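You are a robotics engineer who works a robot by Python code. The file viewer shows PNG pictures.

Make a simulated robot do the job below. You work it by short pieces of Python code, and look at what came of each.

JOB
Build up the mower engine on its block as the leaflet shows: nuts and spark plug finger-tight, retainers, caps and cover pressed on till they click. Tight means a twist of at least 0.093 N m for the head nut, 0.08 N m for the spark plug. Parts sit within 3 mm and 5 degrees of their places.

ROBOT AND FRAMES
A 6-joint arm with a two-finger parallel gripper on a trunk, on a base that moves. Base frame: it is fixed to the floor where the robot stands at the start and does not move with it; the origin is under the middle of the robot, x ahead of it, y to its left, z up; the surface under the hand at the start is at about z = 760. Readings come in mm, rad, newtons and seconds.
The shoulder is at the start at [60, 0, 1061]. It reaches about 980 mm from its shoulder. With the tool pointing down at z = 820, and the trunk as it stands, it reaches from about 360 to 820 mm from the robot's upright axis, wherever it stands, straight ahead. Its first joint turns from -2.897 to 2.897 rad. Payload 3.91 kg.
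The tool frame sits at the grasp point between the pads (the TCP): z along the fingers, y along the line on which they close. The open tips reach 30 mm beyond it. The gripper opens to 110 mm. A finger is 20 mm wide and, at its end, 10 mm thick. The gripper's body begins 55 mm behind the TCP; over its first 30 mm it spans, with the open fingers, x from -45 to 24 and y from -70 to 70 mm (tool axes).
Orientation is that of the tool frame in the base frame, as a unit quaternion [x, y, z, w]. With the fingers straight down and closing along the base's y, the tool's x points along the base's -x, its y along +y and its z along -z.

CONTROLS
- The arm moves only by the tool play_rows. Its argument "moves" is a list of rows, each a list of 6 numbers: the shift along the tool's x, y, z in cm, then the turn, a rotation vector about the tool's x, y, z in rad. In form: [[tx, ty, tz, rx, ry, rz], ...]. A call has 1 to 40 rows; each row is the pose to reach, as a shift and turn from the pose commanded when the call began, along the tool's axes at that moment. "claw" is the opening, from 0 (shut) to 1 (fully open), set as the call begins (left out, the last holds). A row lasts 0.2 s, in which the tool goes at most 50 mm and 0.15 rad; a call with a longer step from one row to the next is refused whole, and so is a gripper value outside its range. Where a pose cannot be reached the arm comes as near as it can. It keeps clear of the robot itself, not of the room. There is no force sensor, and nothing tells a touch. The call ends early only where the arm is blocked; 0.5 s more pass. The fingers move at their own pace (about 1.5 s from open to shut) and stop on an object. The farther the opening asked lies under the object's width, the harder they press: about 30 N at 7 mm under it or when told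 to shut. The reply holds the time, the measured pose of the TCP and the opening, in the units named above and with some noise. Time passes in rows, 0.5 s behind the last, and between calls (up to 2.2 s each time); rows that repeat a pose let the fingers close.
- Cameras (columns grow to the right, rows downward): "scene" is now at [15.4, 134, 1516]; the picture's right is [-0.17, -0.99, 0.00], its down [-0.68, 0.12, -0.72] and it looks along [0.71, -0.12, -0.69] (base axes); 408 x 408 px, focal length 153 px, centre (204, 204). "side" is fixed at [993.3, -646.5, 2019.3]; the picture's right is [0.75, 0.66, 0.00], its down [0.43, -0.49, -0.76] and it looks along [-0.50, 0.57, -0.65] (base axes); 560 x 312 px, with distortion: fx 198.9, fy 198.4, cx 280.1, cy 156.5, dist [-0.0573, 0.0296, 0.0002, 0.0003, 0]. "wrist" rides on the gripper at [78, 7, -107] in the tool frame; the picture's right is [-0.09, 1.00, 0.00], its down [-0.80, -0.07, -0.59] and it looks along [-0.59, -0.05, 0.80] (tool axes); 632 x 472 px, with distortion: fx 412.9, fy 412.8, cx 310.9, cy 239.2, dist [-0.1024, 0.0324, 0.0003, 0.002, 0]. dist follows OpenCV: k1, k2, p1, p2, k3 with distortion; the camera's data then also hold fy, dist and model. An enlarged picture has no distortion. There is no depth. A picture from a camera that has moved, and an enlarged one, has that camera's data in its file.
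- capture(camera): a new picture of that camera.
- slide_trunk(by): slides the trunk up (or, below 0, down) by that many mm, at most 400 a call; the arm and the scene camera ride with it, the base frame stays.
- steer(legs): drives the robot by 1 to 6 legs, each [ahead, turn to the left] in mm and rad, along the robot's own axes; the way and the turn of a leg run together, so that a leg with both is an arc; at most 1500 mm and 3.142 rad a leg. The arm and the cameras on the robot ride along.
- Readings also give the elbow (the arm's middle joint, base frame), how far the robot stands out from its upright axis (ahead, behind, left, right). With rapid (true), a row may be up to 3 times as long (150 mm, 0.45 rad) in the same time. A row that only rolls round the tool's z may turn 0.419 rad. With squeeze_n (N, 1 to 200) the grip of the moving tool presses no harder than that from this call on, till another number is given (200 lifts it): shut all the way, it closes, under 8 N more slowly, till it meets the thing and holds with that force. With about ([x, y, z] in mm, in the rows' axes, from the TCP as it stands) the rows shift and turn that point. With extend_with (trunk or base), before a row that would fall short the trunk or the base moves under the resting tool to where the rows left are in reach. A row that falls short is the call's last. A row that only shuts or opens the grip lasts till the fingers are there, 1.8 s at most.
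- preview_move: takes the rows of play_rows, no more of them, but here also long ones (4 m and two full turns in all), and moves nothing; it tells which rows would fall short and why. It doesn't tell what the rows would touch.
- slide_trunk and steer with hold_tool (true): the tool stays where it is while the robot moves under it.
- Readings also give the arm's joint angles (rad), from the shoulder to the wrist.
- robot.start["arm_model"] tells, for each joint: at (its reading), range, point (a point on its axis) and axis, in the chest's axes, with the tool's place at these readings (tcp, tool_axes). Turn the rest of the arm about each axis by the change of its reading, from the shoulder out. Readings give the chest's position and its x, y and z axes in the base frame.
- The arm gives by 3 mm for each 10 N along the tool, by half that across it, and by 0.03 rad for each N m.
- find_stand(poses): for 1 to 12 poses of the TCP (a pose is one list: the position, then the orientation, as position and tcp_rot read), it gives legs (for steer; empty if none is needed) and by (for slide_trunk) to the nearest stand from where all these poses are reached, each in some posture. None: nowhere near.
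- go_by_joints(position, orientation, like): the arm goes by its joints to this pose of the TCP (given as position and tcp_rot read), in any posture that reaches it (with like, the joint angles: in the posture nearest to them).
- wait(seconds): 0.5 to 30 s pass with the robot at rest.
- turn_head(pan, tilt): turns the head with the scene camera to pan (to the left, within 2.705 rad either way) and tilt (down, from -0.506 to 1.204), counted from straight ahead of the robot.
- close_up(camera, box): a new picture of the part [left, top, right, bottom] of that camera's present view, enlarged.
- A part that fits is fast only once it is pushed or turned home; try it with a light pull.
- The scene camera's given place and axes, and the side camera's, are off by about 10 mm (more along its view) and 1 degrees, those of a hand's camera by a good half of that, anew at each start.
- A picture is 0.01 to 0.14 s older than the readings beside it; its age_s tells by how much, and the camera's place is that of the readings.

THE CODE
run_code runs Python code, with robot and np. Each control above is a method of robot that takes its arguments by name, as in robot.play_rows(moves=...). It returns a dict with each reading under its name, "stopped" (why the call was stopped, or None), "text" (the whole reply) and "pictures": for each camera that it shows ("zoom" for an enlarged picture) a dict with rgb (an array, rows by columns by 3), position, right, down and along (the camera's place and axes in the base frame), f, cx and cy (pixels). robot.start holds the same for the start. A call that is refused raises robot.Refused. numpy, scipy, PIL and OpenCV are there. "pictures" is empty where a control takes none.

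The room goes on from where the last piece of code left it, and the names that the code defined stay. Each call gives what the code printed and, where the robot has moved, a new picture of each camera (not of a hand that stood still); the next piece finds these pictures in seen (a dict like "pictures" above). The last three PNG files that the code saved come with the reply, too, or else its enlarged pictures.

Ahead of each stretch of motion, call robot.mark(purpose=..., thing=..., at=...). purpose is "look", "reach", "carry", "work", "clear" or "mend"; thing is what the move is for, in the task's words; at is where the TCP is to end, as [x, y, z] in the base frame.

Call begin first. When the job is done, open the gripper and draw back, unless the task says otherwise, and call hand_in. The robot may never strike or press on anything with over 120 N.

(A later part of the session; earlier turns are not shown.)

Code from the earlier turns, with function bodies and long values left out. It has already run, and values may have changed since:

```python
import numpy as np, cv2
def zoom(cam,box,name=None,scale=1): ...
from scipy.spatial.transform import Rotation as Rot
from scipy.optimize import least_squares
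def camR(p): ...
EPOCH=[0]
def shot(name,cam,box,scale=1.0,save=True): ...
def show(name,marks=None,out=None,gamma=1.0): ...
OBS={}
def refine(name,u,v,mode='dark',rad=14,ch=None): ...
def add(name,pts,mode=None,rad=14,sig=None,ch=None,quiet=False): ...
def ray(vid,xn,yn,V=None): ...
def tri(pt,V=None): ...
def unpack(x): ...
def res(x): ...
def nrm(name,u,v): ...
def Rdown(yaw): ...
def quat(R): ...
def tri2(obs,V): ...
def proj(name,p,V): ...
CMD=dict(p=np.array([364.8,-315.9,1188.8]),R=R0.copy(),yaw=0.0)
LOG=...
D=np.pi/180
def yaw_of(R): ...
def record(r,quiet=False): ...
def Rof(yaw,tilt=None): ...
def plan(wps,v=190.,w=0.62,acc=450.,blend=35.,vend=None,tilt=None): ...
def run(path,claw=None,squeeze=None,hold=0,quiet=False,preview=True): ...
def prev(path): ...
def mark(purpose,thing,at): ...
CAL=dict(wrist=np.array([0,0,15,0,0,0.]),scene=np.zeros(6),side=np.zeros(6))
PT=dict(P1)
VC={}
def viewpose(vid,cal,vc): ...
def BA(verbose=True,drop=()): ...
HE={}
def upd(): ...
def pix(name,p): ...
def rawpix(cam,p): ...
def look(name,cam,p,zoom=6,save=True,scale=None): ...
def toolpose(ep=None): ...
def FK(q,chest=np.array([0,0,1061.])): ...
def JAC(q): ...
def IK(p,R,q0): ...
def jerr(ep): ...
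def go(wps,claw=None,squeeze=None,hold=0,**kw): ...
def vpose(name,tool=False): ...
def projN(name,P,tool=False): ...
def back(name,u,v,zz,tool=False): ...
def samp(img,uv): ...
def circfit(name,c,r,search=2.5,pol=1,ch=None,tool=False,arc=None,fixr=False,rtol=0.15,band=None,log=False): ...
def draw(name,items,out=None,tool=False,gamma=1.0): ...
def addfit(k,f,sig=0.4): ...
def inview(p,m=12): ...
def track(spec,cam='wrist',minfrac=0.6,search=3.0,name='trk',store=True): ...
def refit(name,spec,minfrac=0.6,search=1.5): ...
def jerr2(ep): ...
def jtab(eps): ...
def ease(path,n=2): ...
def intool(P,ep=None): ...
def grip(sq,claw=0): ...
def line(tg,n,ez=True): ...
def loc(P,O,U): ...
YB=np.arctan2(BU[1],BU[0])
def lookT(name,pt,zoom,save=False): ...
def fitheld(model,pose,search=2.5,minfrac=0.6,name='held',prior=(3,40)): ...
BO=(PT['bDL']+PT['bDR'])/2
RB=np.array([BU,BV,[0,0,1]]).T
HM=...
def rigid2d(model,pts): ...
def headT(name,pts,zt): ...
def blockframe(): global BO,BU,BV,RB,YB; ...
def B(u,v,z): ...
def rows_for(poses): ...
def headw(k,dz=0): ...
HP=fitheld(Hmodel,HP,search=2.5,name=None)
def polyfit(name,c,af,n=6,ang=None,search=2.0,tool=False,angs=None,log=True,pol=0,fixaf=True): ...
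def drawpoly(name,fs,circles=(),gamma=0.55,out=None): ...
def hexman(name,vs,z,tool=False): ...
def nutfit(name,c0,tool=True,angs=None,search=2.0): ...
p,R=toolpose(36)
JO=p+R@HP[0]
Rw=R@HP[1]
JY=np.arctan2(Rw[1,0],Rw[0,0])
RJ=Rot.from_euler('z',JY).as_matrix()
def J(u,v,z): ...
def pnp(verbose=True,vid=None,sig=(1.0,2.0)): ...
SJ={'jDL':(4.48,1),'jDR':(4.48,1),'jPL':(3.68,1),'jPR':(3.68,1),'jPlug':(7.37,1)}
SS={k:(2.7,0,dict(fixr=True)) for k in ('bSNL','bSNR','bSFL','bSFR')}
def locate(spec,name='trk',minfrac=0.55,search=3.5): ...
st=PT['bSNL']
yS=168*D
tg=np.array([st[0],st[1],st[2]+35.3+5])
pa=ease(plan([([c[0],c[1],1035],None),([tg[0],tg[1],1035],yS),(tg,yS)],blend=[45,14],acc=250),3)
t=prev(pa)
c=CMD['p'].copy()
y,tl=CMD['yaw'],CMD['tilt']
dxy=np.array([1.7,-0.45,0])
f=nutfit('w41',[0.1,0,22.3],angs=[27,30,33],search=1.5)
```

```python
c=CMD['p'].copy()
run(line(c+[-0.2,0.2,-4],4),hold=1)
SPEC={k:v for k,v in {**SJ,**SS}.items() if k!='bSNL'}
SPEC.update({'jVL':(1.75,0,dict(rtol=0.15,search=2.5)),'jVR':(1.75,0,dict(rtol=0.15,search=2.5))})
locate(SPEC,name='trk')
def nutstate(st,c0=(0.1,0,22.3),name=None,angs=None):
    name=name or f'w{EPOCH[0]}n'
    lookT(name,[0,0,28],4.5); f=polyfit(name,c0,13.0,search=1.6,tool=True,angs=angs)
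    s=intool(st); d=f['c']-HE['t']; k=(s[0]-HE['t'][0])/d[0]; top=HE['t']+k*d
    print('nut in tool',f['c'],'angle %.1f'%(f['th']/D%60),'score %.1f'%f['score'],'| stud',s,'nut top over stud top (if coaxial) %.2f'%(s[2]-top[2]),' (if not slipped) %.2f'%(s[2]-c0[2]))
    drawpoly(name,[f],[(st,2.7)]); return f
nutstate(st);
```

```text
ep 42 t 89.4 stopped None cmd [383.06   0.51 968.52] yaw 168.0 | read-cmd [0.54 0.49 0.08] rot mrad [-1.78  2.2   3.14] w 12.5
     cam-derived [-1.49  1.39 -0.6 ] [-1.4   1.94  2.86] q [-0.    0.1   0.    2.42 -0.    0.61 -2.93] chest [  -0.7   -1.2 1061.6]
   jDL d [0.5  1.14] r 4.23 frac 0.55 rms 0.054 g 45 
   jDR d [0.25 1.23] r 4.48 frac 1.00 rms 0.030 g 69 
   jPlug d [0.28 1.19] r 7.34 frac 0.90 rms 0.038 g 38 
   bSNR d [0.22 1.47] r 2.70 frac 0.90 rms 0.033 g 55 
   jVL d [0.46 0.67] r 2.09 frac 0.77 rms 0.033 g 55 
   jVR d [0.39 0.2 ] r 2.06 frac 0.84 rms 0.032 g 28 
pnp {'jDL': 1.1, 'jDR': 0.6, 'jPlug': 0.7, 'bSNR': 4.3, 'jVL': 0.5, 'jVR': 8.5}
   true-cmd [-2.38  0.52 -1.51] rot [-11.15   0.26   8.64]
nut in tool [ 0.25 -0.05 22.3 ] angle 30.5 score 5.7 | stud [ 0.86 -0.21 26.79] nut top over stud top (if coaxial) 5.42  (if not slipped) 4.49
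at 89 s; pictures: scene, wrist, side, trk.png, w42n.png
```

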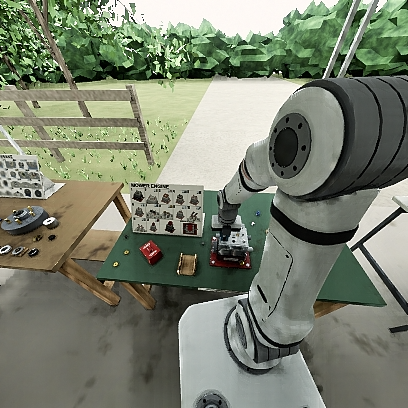

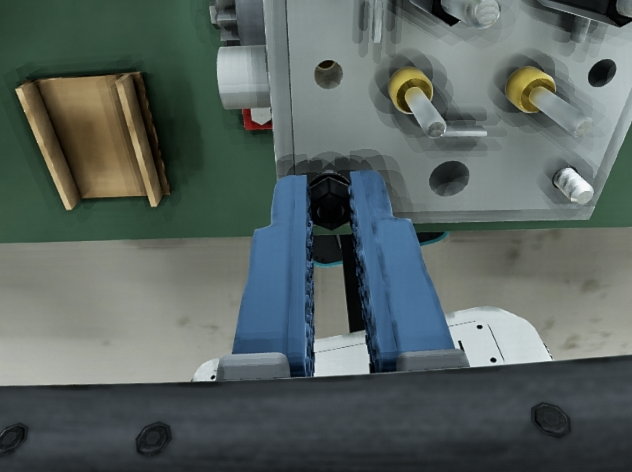

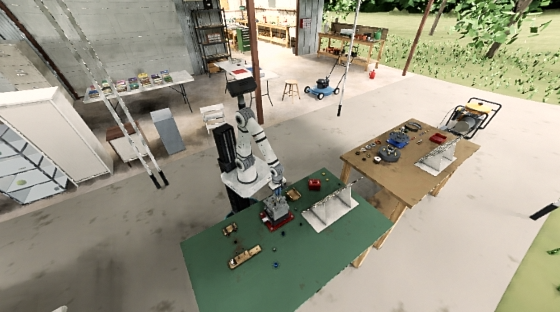

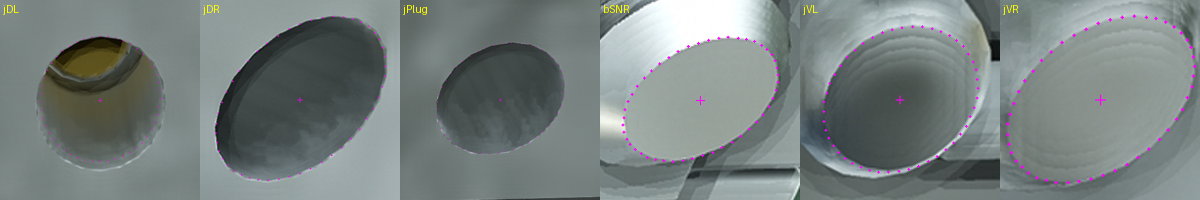

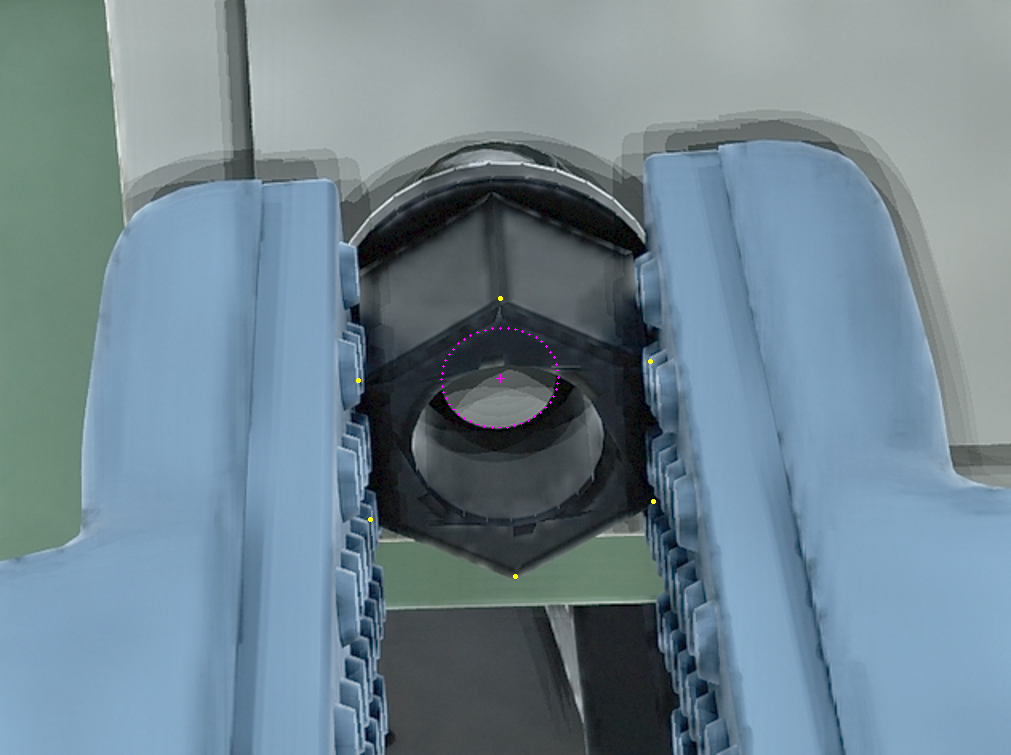

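```python
UNK={'jVL','jVR','jRL','jRR'}
def pnp(verbose=True,vid=None,sig=(1.0,2.0)):
    vid=vid or ('wrist',EPOCH[0]); ob=[(k,o) for (v,k),o in OBS.items() if v==vid and k[0]!='F' and k in PT and k not in UNK]
    def rs(x):
        V=viewpose(vid,CAL[vid[0]],x); r=[]
        for k,(a,b,s) in ob:
            q=V['R'].T@(PT[k]-V['pos']); s=np.hypot(s,0.1/q[2]); r+=[(q[0]/q[2]-a)/s,(q[1]/q[2]-b)/s]
        return np.r_[r,x[:3]/sig[0],x[3:]/sig[1]]
    s=least_squares(rs,np.zeros(6),loss='soft_l1',f_scale=2); VC[vid]=s.x; upd()
    if verbose:
        print('pnp',{k:np.round(np.hypot(*s.fun[2*i:2*i+2]),1).item() for i,(k,o) in enumerate(ob)})
        if vid[0]=='wrist':
            p,R=toolpose(vid[1]); e=LOG[vid[1]]; print('   true-cmd',p-e['cmd_p'],'rot',1000*Rot.from_matrix(R@e['cmd_R'].T).as_rotvec())
del OBS[(('wrist',42),'jDL')]
pnp(); print(intool(st))
for k in ('jVL','jVR'): SPEC[k]=(2.05,0,dict(rtol=0.1,search=2.5))
c=CMD['p'].copy()
run(line(c+[0,0,-4],4),hold=1)
locate(SPEC,name=None); nutstate(st);
```

```text
pnp {'jDR': 0.8, 'jPlug': 0.5, 'bSNR': 1.5}
   true-cmd [-1.7   0.2  -0.43] rot [-1.42  2.66  4.15]
[ 0.25 -0.15 27.87]
ep 43 t 90.5 stopped None cmd [383.06   0.51 964.52] yaw 168.0 | read-cmd [0.24 0.59 2.08] rot mrad [0.42 3.98 3.14] w 12.5
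     cam-derived [-1.6   0.46  0.7 ] [0.88 3.96 2.5 ] q [-0.    0.11  0.    2.42  0.    0.61 -2.94] chest [  -1.2   -0.9 1061.7]
   jDL d [0.03 0.14] r 4.21 frac 0.53 rms 0.054 g 55 REJECT
   jDR d [-0.15  0.59] r 4.47 frac 0.99 rms 0.030 g 75 
   jPlug d [-0.02  0.32] r 7.31 frac 0.93 rms 0.037 g 43 
   bSNR d [0.03 0.79] r 2.70 frac 0.93 rms 0.042 g 47 
   jVL d [ 0.12 -0.24] r 2.08 frac 0.75 rms 0.035 g 52 
   jVR d [ 0.09 -0.48] r 2.04 frac 0.87 rms 0.029 g 27 
pnp {'jDR': 0.6, 'jPlug': 0.8, 'bSNR': 1.4}
   true-cmd [-1.21  0.2   1.34] rot [1.07 4.43 3.49]
nut in tool [ 0.56 -0.09 22.3 ] angle 30.3 score 5.5 | stud [-0.18  0.02 25.64] nut top over stud top (if coaxial) 2.21  (if not slipped) 3.34
at 91 s; pictures: scene, wrist, side, w43n.png
```

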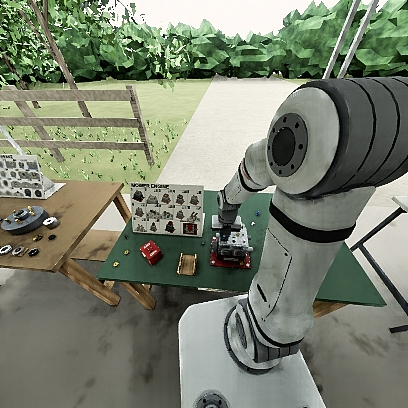

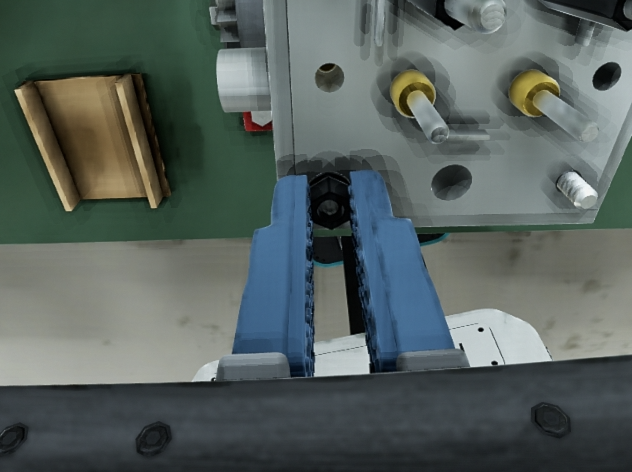

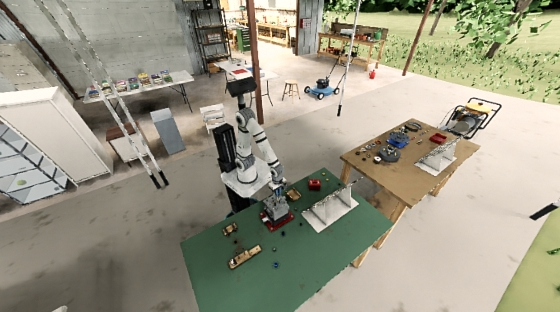

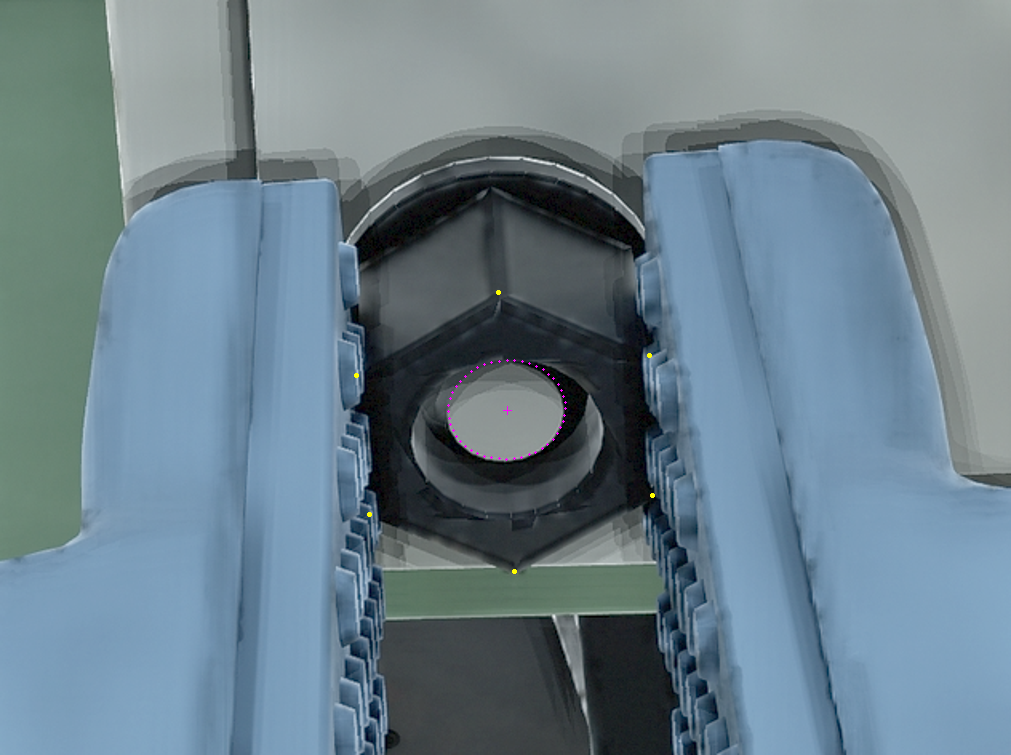

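```python
def turn(dyaw,dz=0.0,step=0.36,dxy=(0,0)):
    c=CMD['p'].copy(); y0=CMD['yaw']; a=abs(dyaw)
    # speed ramps up and down over two rows
    n=max(2,int(np.ceil(a/step+1.0))); w=np.ones(n); 
    if n>=4: w[0]=w[-1]=0.35; w[1]=w[-2]=0.8
    while (a*w/w.sum()).max()>0.41: w=np.insert(w,len(w)//2,1.0)
    u=np.cumsum(w)/w.sum()
    return [(c+np.array([dxy[0],dxy[1],dz])*f,y0+dyaw*f,CMD['tilt']) for f in u]
pa=turn(-180*D,-0.7)
try: run(pa,hold=1)
except robot.Refused as e: print('refused',e)
SPEC.update({'jRL':(2.5,0,dict(rtol=0.15,search=2.5)),'jRR':(2.5,0,dict(rtol=0.15,search=2.5))})
locate(SPEC,name='trk'); nutstate(st);
```

```text
ep 44 t 92.9 stopped None cmd [383.06   0.51 963.82] yaw -12.0 | read-cmd [-0.16  0.29  1.78] rot mrad [6.17 1.36 1.15] w 12.5
     cam-derived [-1.15 -0.85  2.  ] [4.01 3.88 2.66] q [0.   0.11 0.   2.43 0.01 0.61 0.2 ] chest [  -1.4   -1.1 1061.6]
   jDL d [ 1.1  -2.05] r 4.51 frac 1.00 rms 0.025 g 86 
   jDR d [-0.5  -2.21] r 4.51 frac 1.00 rms 0.019 g 111 
   jPL d [ 0.11 -2.39] r 3.07 frac 0.33 rms 0.066 g 4 REJECT
   jPR d [ 0.03 -3.17] r 3.71 frac 1.00 rms 0.016 g 109 
   jPlug d [ 0.27 -1.41] r 7.41 frac 1.00 rms 0.033 g 82 
   bSNR d [-0.7  -1.33] r 2.70 frac 0.97 rms 0.015 g 58 
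   bSFL d [ 0.94 -2.58] r 2.70 frac 0.99 rms 0.018 g 60 
   bSFR d [-0.52 -2.88] r 2.70 frac 0.98 rms 0.017 g 74 
   jVR d [-0.92 -2.19] r 1.59 frac 0.37 rms 0.051 g 70 REJECT
pnp {'jDL': 1.2, 'jDR': 0.9, 'jPR': 1.0, 'jPlug': 1.1, 'bSNR': 1.3, 'bSFL': 1.5, 'bSFR': 0.9}
   true-cmd [-1.62  0.44  1.37] rot [ 4.38  5.24 18.58]
nut in tool [ 0.59  0.02 22.3 ] angle 29.9 score 5.8 | stud [-0.31 -0.25 24.97] nut top over stud top (if coaxial) 1.29  (if not slipped) 2.67
at 93 s; pictures: scene, wrist, side, trk.png, w44n.png
```

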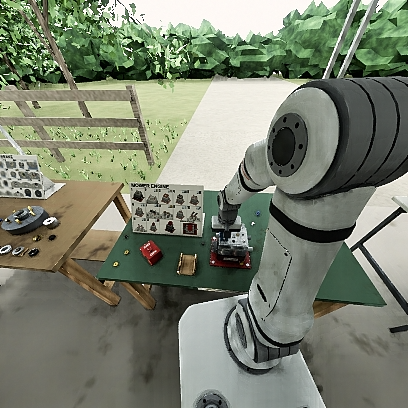

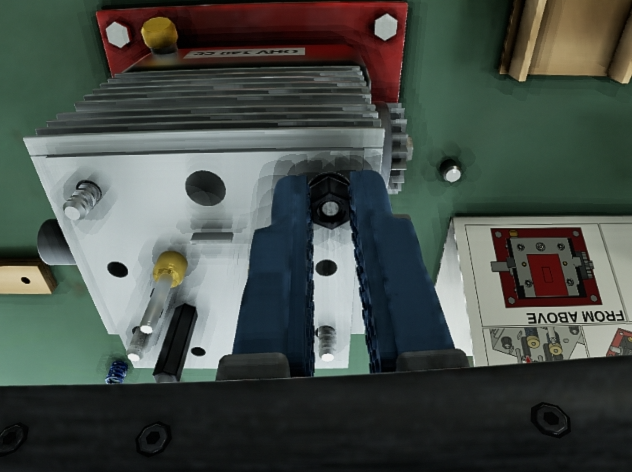

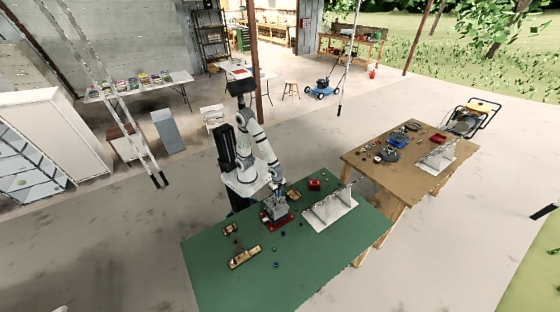

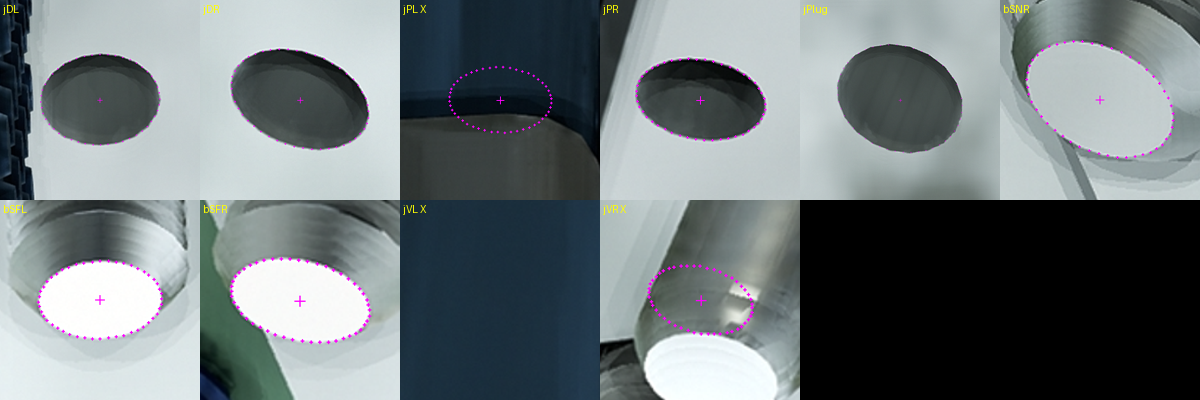

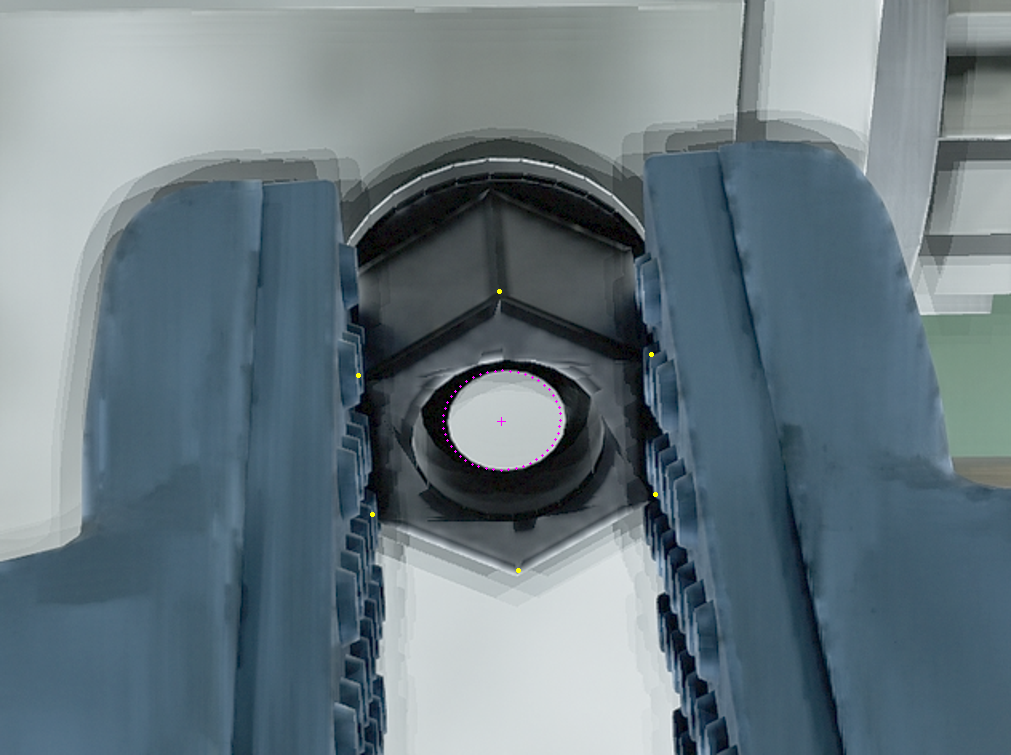

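```python
for k in list(OBS):
    if k[1] in ('jVR',) and k[0]==('wrist',44): del OBS[k]
def nutgap(c0=(0.3,0,22.3),angs=None,name=None,search=1.8):
    name=name or f'w{EPOCH[0]}n'
    lookT(name,[0,0,c0[2]+3],5.5); f=polyfit(name,c0,13.0,search=search,tool=True,angs=angs)
    g=circfit(name,f['c'],2.68,search=2.5,pol=0,tool=True,fixr=True)
    out=None
    if g is not None:
        d=g['c']-HE['t']; k=(f['c'][0]-HE['t'][0])/d[0]; out=f['c'][2]-(HE['t']+k*d)[2]
        print('hex',f['c'],'angle %.1f score %.1f'%(f['th']/D%60,f['score']),'stud top above nut top %.2f (frac %.2f, dy %.2f)'%(out,g['frac'],g['c'][1]-f['c'][1]))
    drawpoly(name,[f],[g]); return f,out
nutgap(angs=np.arange(20,41,2.5))
run(turn(-156*D,0.5),hold=1)
nutgap(angs=np.arange(0,60,2.5));
```

```text
hex [ 0.57  0.06 22.3 ] angle 30.3 score 5.8 stud top above nut top -1.26 (frac 1.00, dy -0.09)
ep 45 t 95.1 stopped None cmd [383.06   0.51 964.32] yaw -168.0 | read-cmd [-0.46  0.29 -0.02] rot mrad [ 2.41 -3.77  1.05] w 12.5
     cam-derived [-2.13  0.25  0.47] [ 2.92 -2.42 -0.2 ] q [-0.    0.11  0.    2.43  0.    0.6   2.93] chest [  -0.8   -0.9 1061.5]
hex [ 0.34 -0.3  22.3 ] angle 29.3 score 5.4 stud top above nut top -0.96 (frac 1.00, dy 0.22)
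at 95 s; pictures: scene, wrist, side, w44n.png, w45n.png
```

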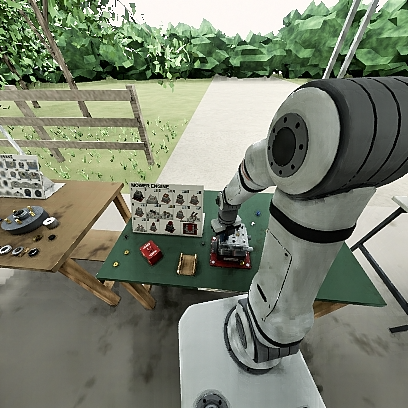

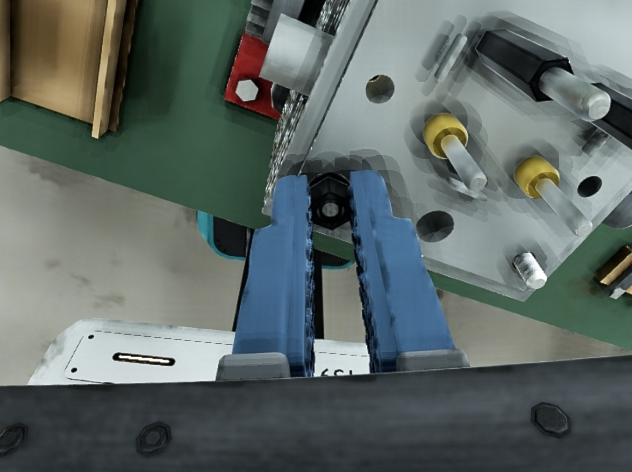

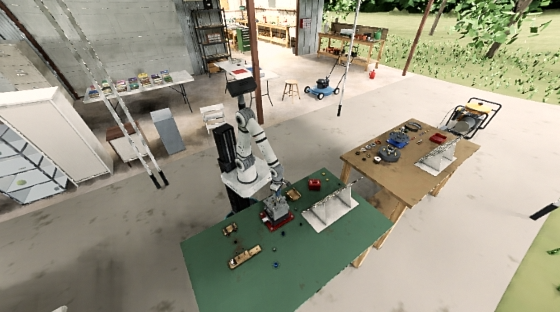

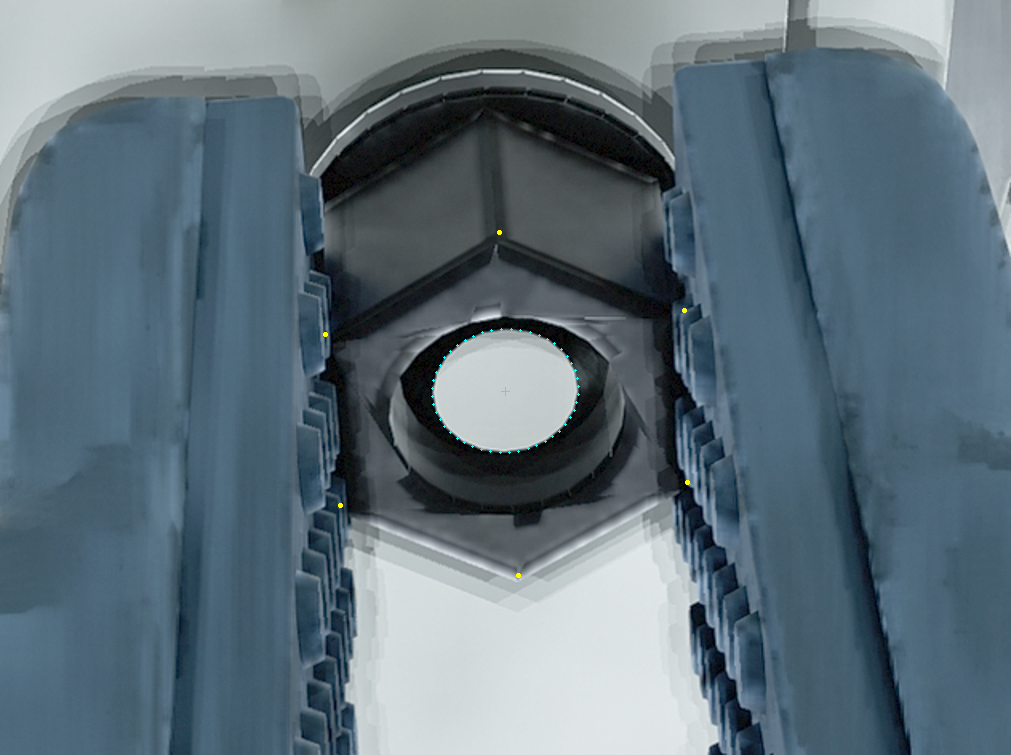

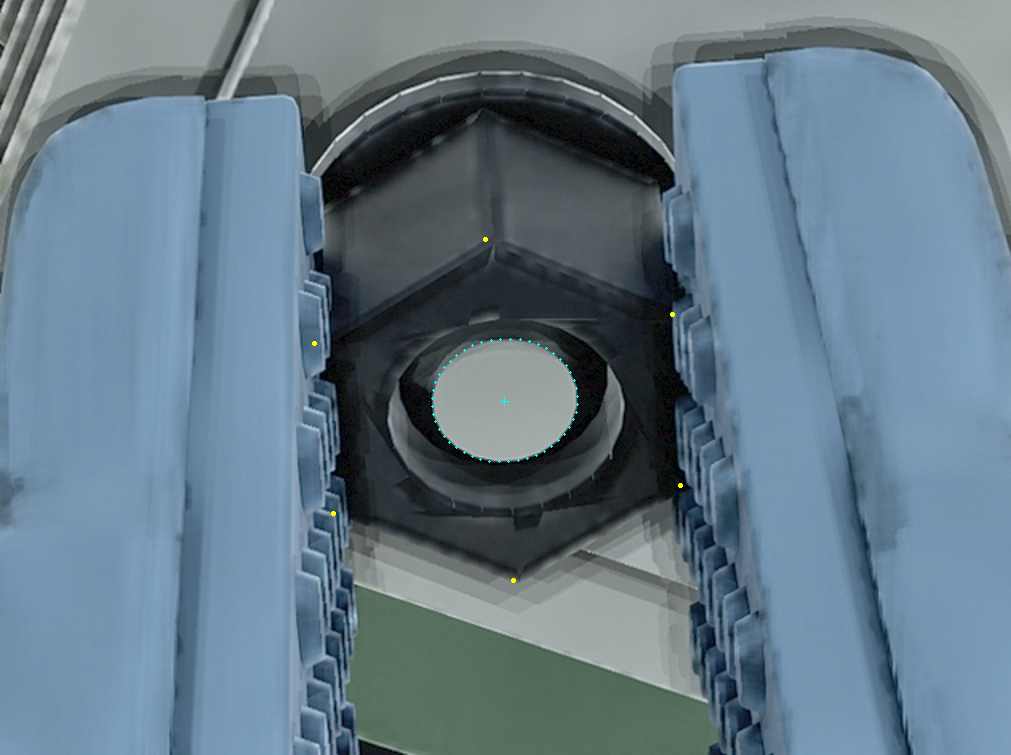

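```python
def here(): return (CMD['p'].copy(),CMD['yaw'],CMD['tilt'])
run([here()]+turn(300*D,0.0,step=0.40),claw=21)
locate(SPEC,name=None); print(intool(st))
nutgap(angs=np.arange(0,60,2.5),search=2.5);
```

```text
ep 46 t 99.2 stopped None cmd [383.06   0.51 964.32] yaw 132.0 | read-cmd [ 0.84  1.29 -0.62] rot mrad [-1.83  0.81 -0.11] w 21.5
     cam-derived [-1.37  0.45 -0.83] [-1.51  1.59  1.26] q [-0.01  0.12  0.    2.43 -0.    0.6  -2.3 ] chest [  -0.8   -1.3 1061.6]
   jDL d [0.46 0.28] r 4.51 frac 0.97 rms 0.032 g 53 
   jPlug d [0.27 0.05] r 7.38 frac 0.91 rms 0.046 g 36 
   bSNR d [0.09 0.02] r 2.70 frac 0.69 rms 0.039 g 62 
   jVL d [0.86 0.41] r 2.20 frac 0.69 rms 0.048 g 50 
pnp {'jDL': 0.5, 'jPlug': 0.9, 'bSNR': 0.6}
   true-cmd [-1.84  0.35 -1.28] rot [-1.3   2.04  1.8 ]
[ 0.31 -0.24 22.82]
hex [ 0.06 -0.26 22.3 ] angle 29.5 score 6.9 stud top above nut top -0.71 (frac 0.98, dy -0.00)
at 99 s; pictures: scene, wrist, side, w46n.png
```

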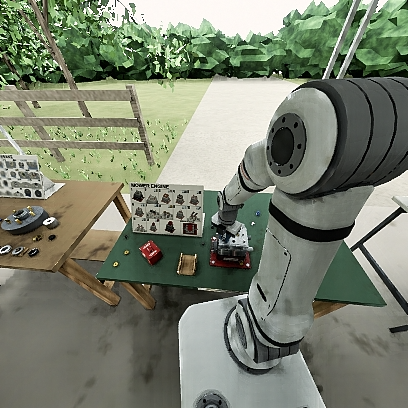

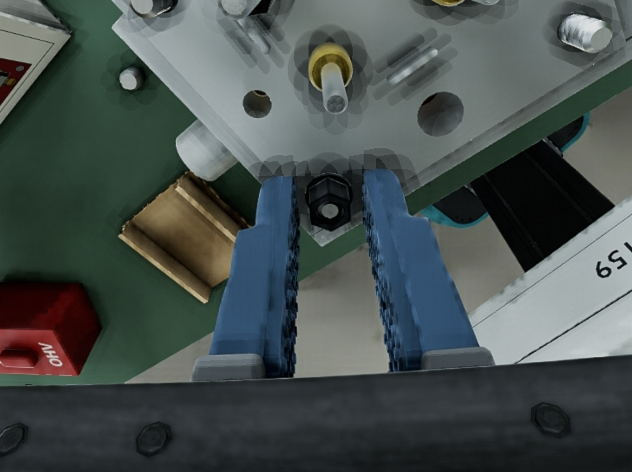

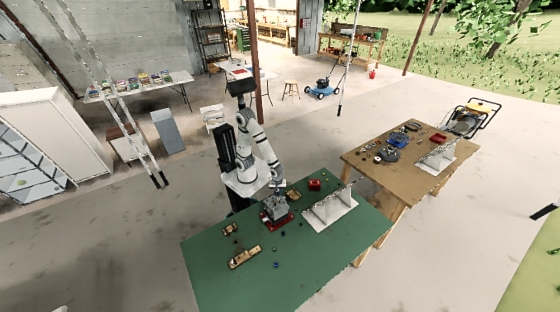

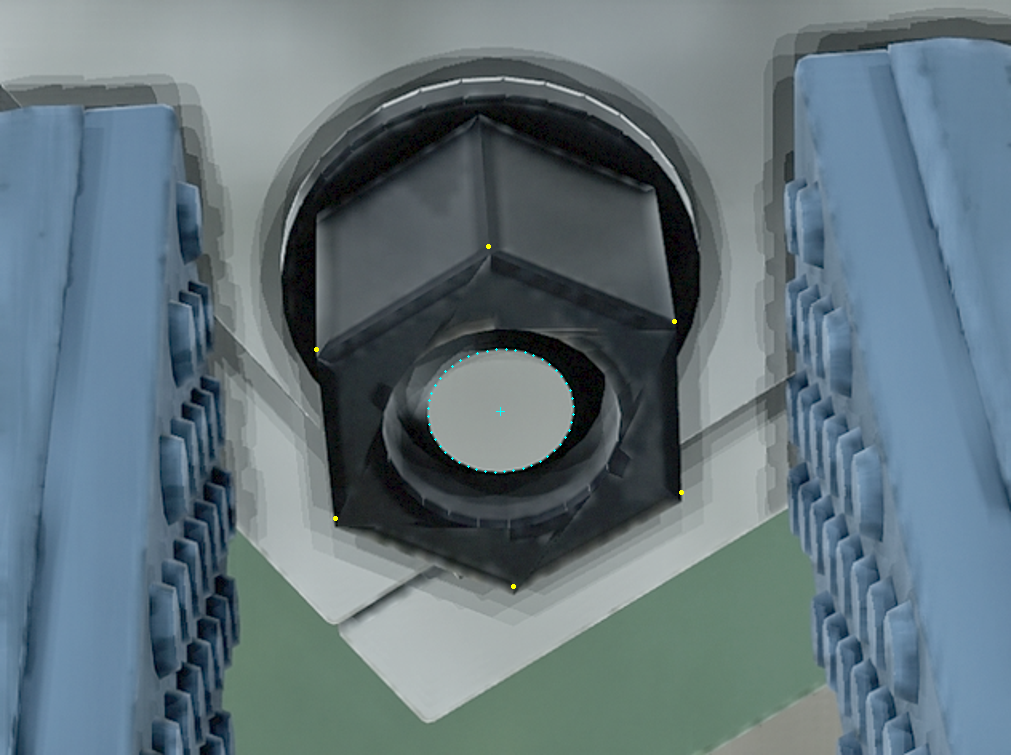

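```python
run([here()]+turn(-300*D,-0.6,step=0.38),claw=0,squeeze=16,hold=1)
nutgap(angs=np.arange(0,60,2.5),search=2.5);
```

```text
ep 47 t 104.1 stopped None cmd [383.06   0.51 963.72] yaw -168.0 | read-cmd [-0.96  0.49 -2.62] rot mrad [ 0.    0.   -1.15] w 12.4
     cam-derived [-3.57  1.25 -2.07] [ 1.11 -0.56 -3.98] q [-0.    0.12  0.    2.43  0.    0.59  2.94] chest [  -0.7   -1.2 1061.4]
hex [-0.17 -0.21 22.3 ] angle 27.9 score 5.5 stud top above nut top 0.07 (frac 0.89, dy 0.17)
at 104 s; pictures: scene, wrist, side, w47n.png
```

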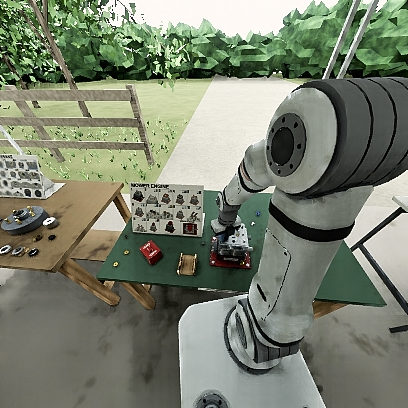

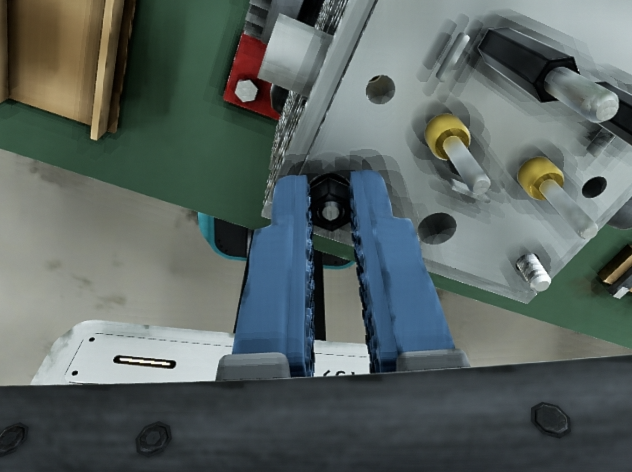

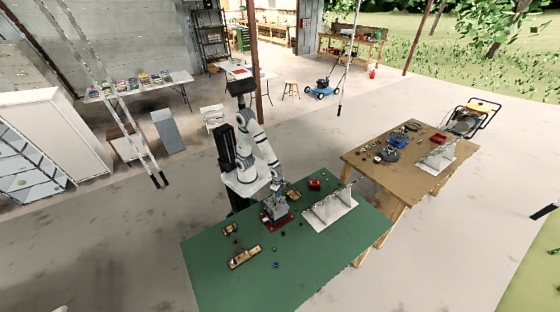

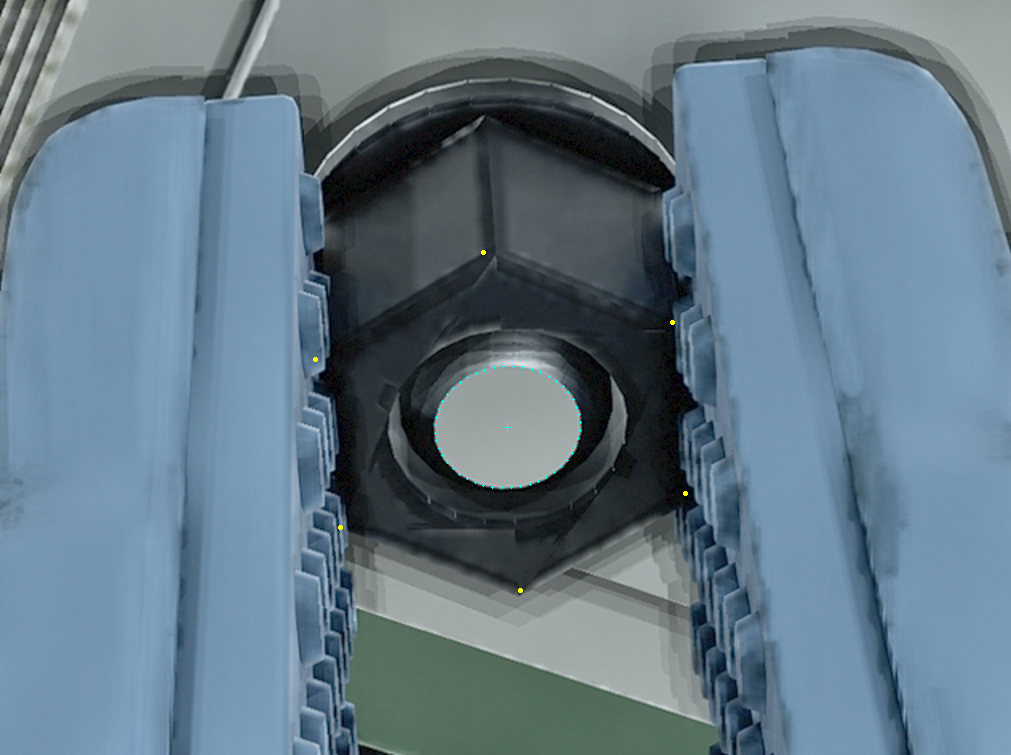

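```python
f=nutfit('w38',[1.6,-1.1,22.3],angs=[27,30,33]); print(f['c'],f['af'])
for h in (12,12.5,13,13.5,14):
    g=circfit('w38',f['c']+[0,0,h],8.4,search=1.5,pol=1,tool=True,arc=(-95,95),rtol=0.06); print(h,g['c']-f['c'],round(g['r'],2),g['frac'])
run([here()]+turn(300*D,0.0,step=0.40),claw=21)
locate(SPEC,name=None); print(intool(st))
f,_=nutgap(angs=np.arange(0,60,2.5),search=2.5)
for h in (12,13,14):
    g=circfit(f['name'],f['c']+[0,0,h],8.4,search=1.5,pol=0,tool=True,arc=(-95,95),rtol=0.06); print(h,g['c']-f['c'],round(g['r'],2),g['frac'])
```

```text
[ 1.58 -1.11 22.3 ] 13.003752028398823
12 [ 1.22  0.1  12.  ] 8.19 0.8
12.5 [ 0.94  0.1  12.5 ] 8.22 0.8
13 [ 0.65  0.1  13.  ] 8.25 0.8
13.5 [ 0.36  0.09 13.5 ] 8.29 0.8
14 [ 0.09  0.09 14.  ] 8.32 0.7888888888888889
ep 48 t 108.5 stopped None cmd [383.06   0.51 963.72] yaw 132.0 | read-cmd [-0.26 -0.91 -0.62] rot mrad [1.63 3.65 1.72] w 21.4
     cam-derived [-2.22  0.16  0.31] [1.32 2.98 1.24] q [-0.    0.12  0.    2.43  0.    0.6  -2.31] chest [  -0.9   -1.2 1061.6]
   jDL d [-0.76  0.41] r 4.53 frac 0.99 rms 0.029 g 49 
   jPlug d [-1.18  0.06] r 7.41 frac 0.86 rms 0.041 g 34 
   bSNR d [-1.45 -0.17] r 2.70 frac 0.68 rms 0.040 g 61 
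   jVL d [-0.48  0.49] r 2.21 frac 0.68 rms 0.049 g 39 
pnp {'jDL': 0.5, 'jPlug': 0.9, 'bSNR': 0.7}
   true-cmd [-1.55  0.09 -0.67] rot [1.61 2.72 1.92]
[-0.02 -0.16 22.83]
hex [ 0.34 -0.16 22.3 ] angle 30.0 score 7.2 stud top above nut top 0.25 (frac 0.86, dy -0.00)
12 [-0.24  0.06 12.  ] 8.07 0.7666666666666667
13 [-0.84  0.06 13.  ] 8.14 0.7888888888888889
14 [-1.42  0.06 14.  ] 8.2 0.7666666666666667
at 109 s; pictures: scene, wrist, side, w48n.png
```

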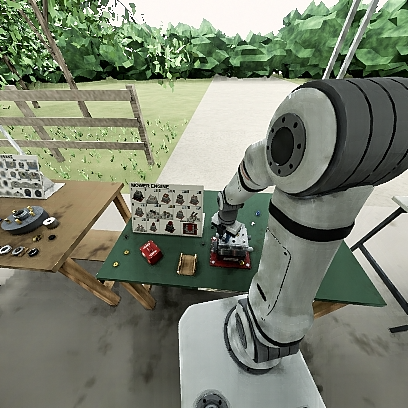

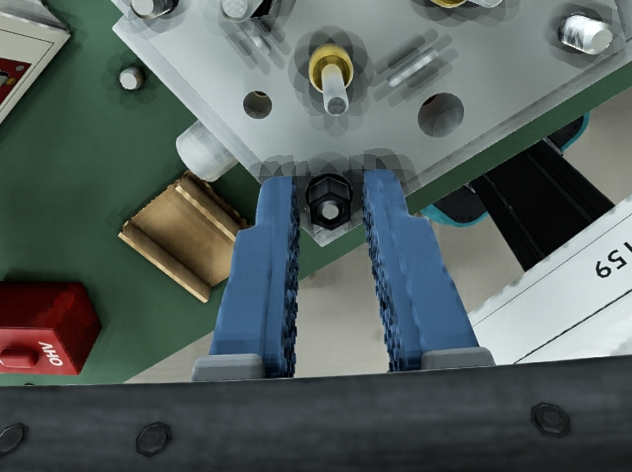

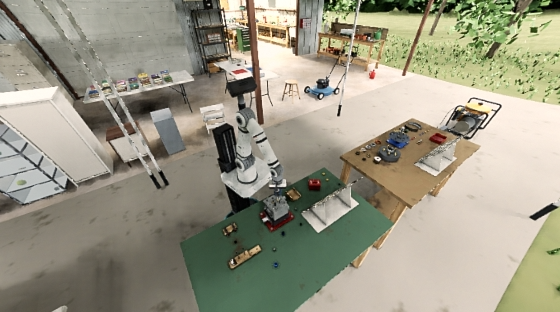

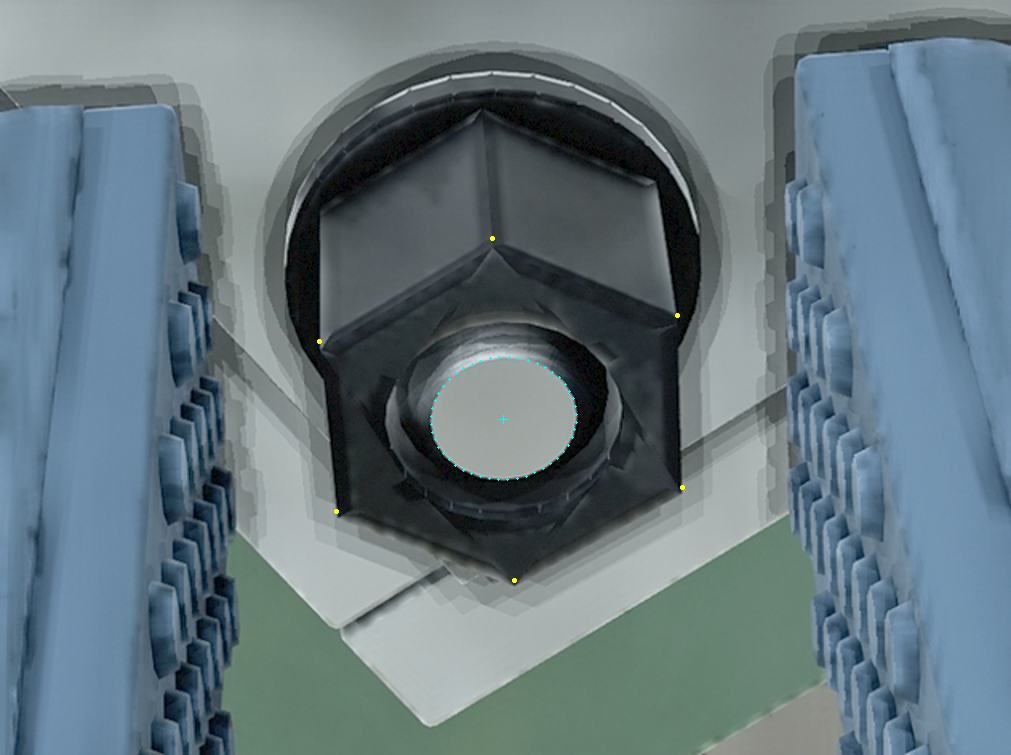

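```python
r=run([here()]+turn(-95*D,-0.3,step=0.3),claw=0,squeeze=16,hold=1)
f,g=nutgap(angs=np.arange(0,60,2.5),search=1.5)
if r['width']<12.8 and abs(f['th']/D%60-30)<3.5:
    r=run(turn(-70*D,-0.2,step=0.3),hold=1); f,g=nutgap(angs=np.arange(0,60,2.5),search=1.5)
```

```text
ep 49 t 111.2 stopped None cmd [383.06   0.51 963.42] yaw 37.0 | read-cmd [-0.06  0.79 -0.62] rot mrad [ 2.53 -1.26 -9.23] w 12.6
     cam-derived [-0.35  0.31 -2.25] [  4.33  -1.34 -10.11] q [ 0.    0.12  0.    2.43  0.01  0.59 -0.64] chest [  -1.1   -0.8 1061.6]
hex [ 0.01 -0.07 22.3 ] angle 30.0 score 5.7 stud top above nut top 0.67 (frac 1.00, dy 0.07)
ep 50 t 112.6 stopped None cmd [383.06   0.51 963.22] yaw -33.0 | read-cmd [-0.06  1.29 -0.62] rot mrad [ 4.4   0.78 -1.79] w 12.6
     cam-derived [-1.78  0.54  0.31] [ 3.39 -1.46 -0.75] q [0.   0.12 0.   2.43 0.01 0.59 0.57] chest [  -0.9   -0.8 1061.5]
hex [ 0.04 -0.05 22.3 ] angle 29.7 score 5.8 stud top above nut top 0.91 (frac 0.96, dy 0.05)
at 113 s; pictures: scene, wrist, side, w49n.png, w50n.png
```

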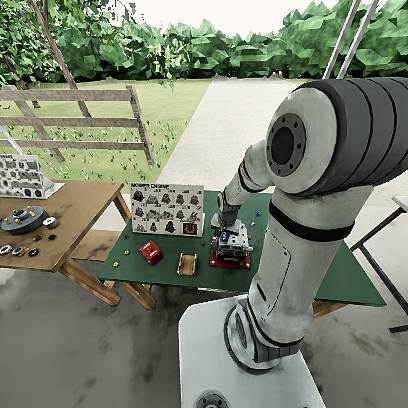

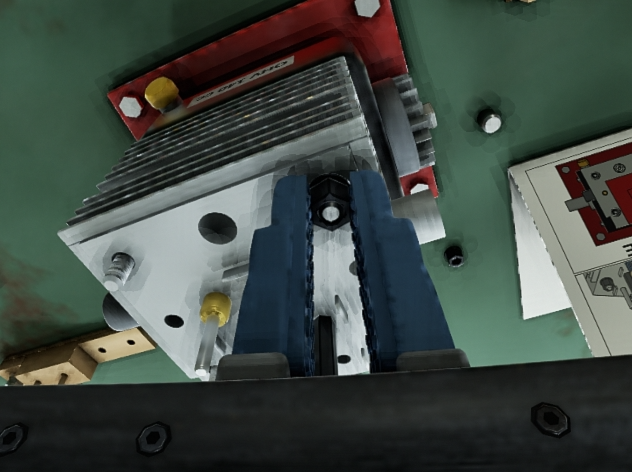

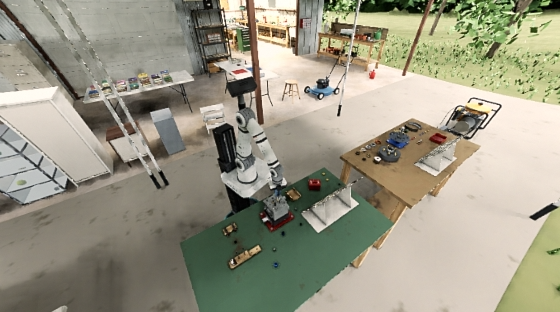

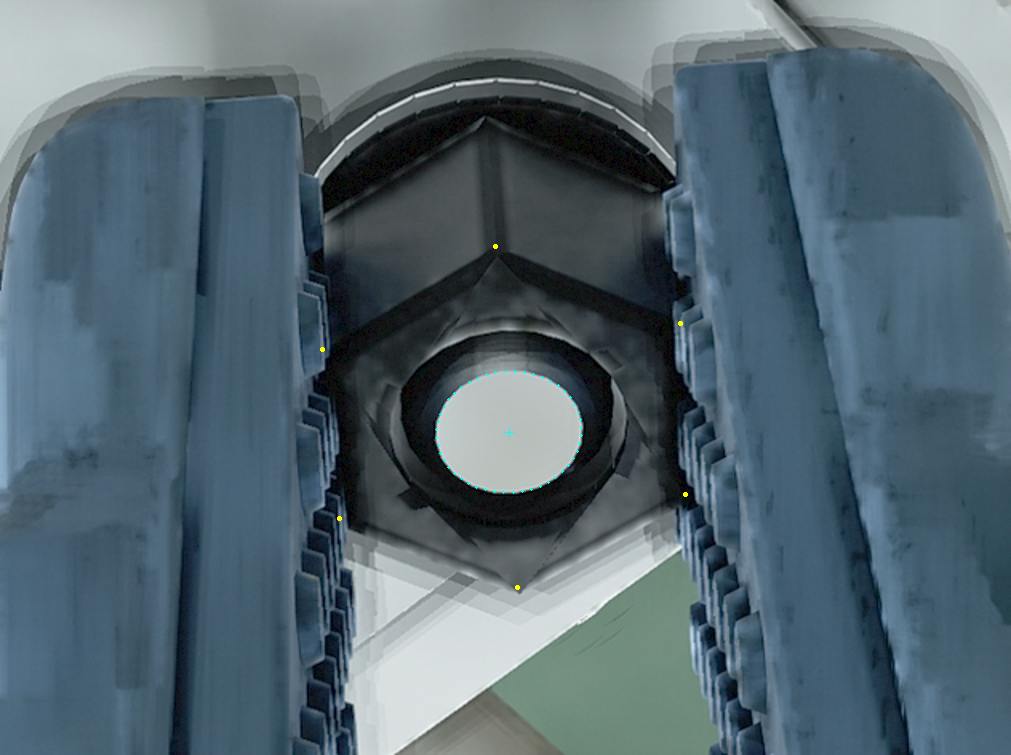

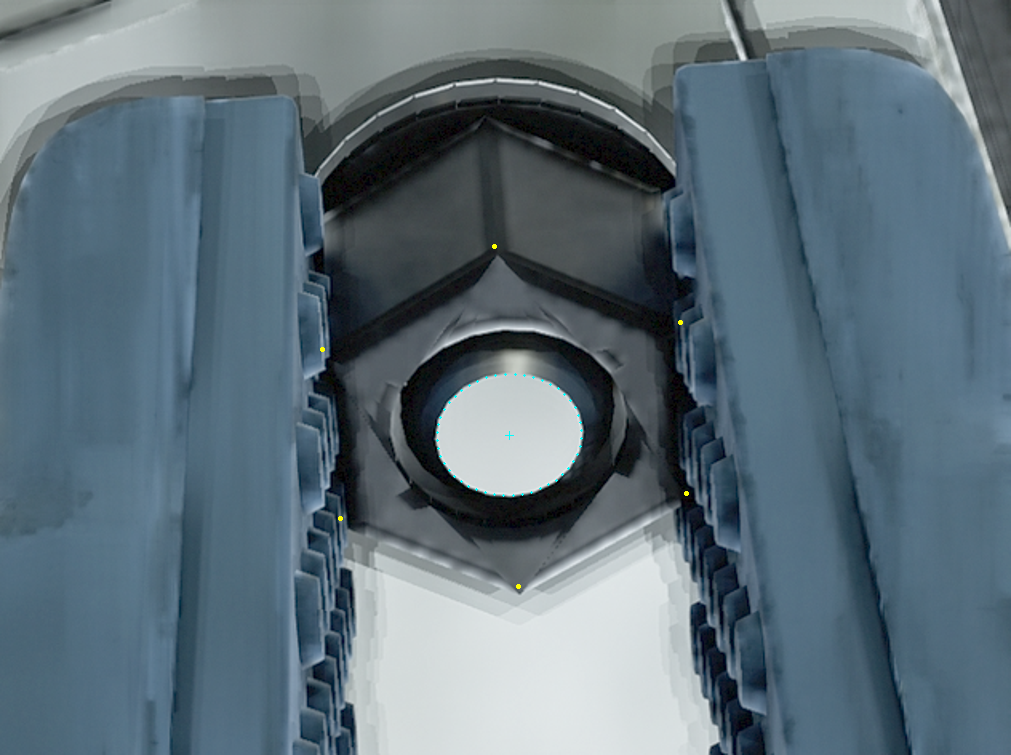

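```python
r=run(turn(-75*D,-0.2,step=0.3),hold=1); f,g=nutgap(angs=np.arange(0,60,2.5),search=1.5)
if r['width']<12.8 and abs(f['th']/D%60-30)<3.5:
    r=run(turn(-60*D,-0.2,step=0.3),hold=1); f,g=nutgap(angs=np.arange(0,60,2.5),search=1.5)
```

```text
ep 51 t 114.2 stopped None cmd [383.06   0.51 963.02] yaw -108.0 | read-cmd [ 0.04  0.79 -1.42] rot mrad [1.62 1.18 0.37] w 12.6
     cam-derived [-1.24  0.44 -1.96] [2.17 3.71 1.15] q [-0.01  0.12  0.    2.43  0.    0.59  1.89] chest [  -1.    -1.2 1061.6]
hex [ 0.12 -0.05 22.3 ] angle 29.6 score 5.8 stud top above nut top 1.14 (frac 0.96, dy -0.01)
ep 52 t 115.5 stopped None cmd [383.06   0.51 962.82] yaw -168.0 | read-cmd [ 0.24  0.39 -1.42] rot mrad [3.98 0.42 1.05] w 12.6
     cam-derived [-1.17 -0.73 -0.72] [3.11 2.84 2.33] q [0.   0.12 0.   2.43 0.01 0.59 2.92] chest [  -0.7   -0.9 1061.6]
hex [ 0.14 -0.04 22.3 ] angle 30.0 score 5.5 stud top above nut top 1.33 (frac 0.95, dy -0.04)
at 115 s; pictures: scene, wrist, side, w51n.png, w52n.png
```

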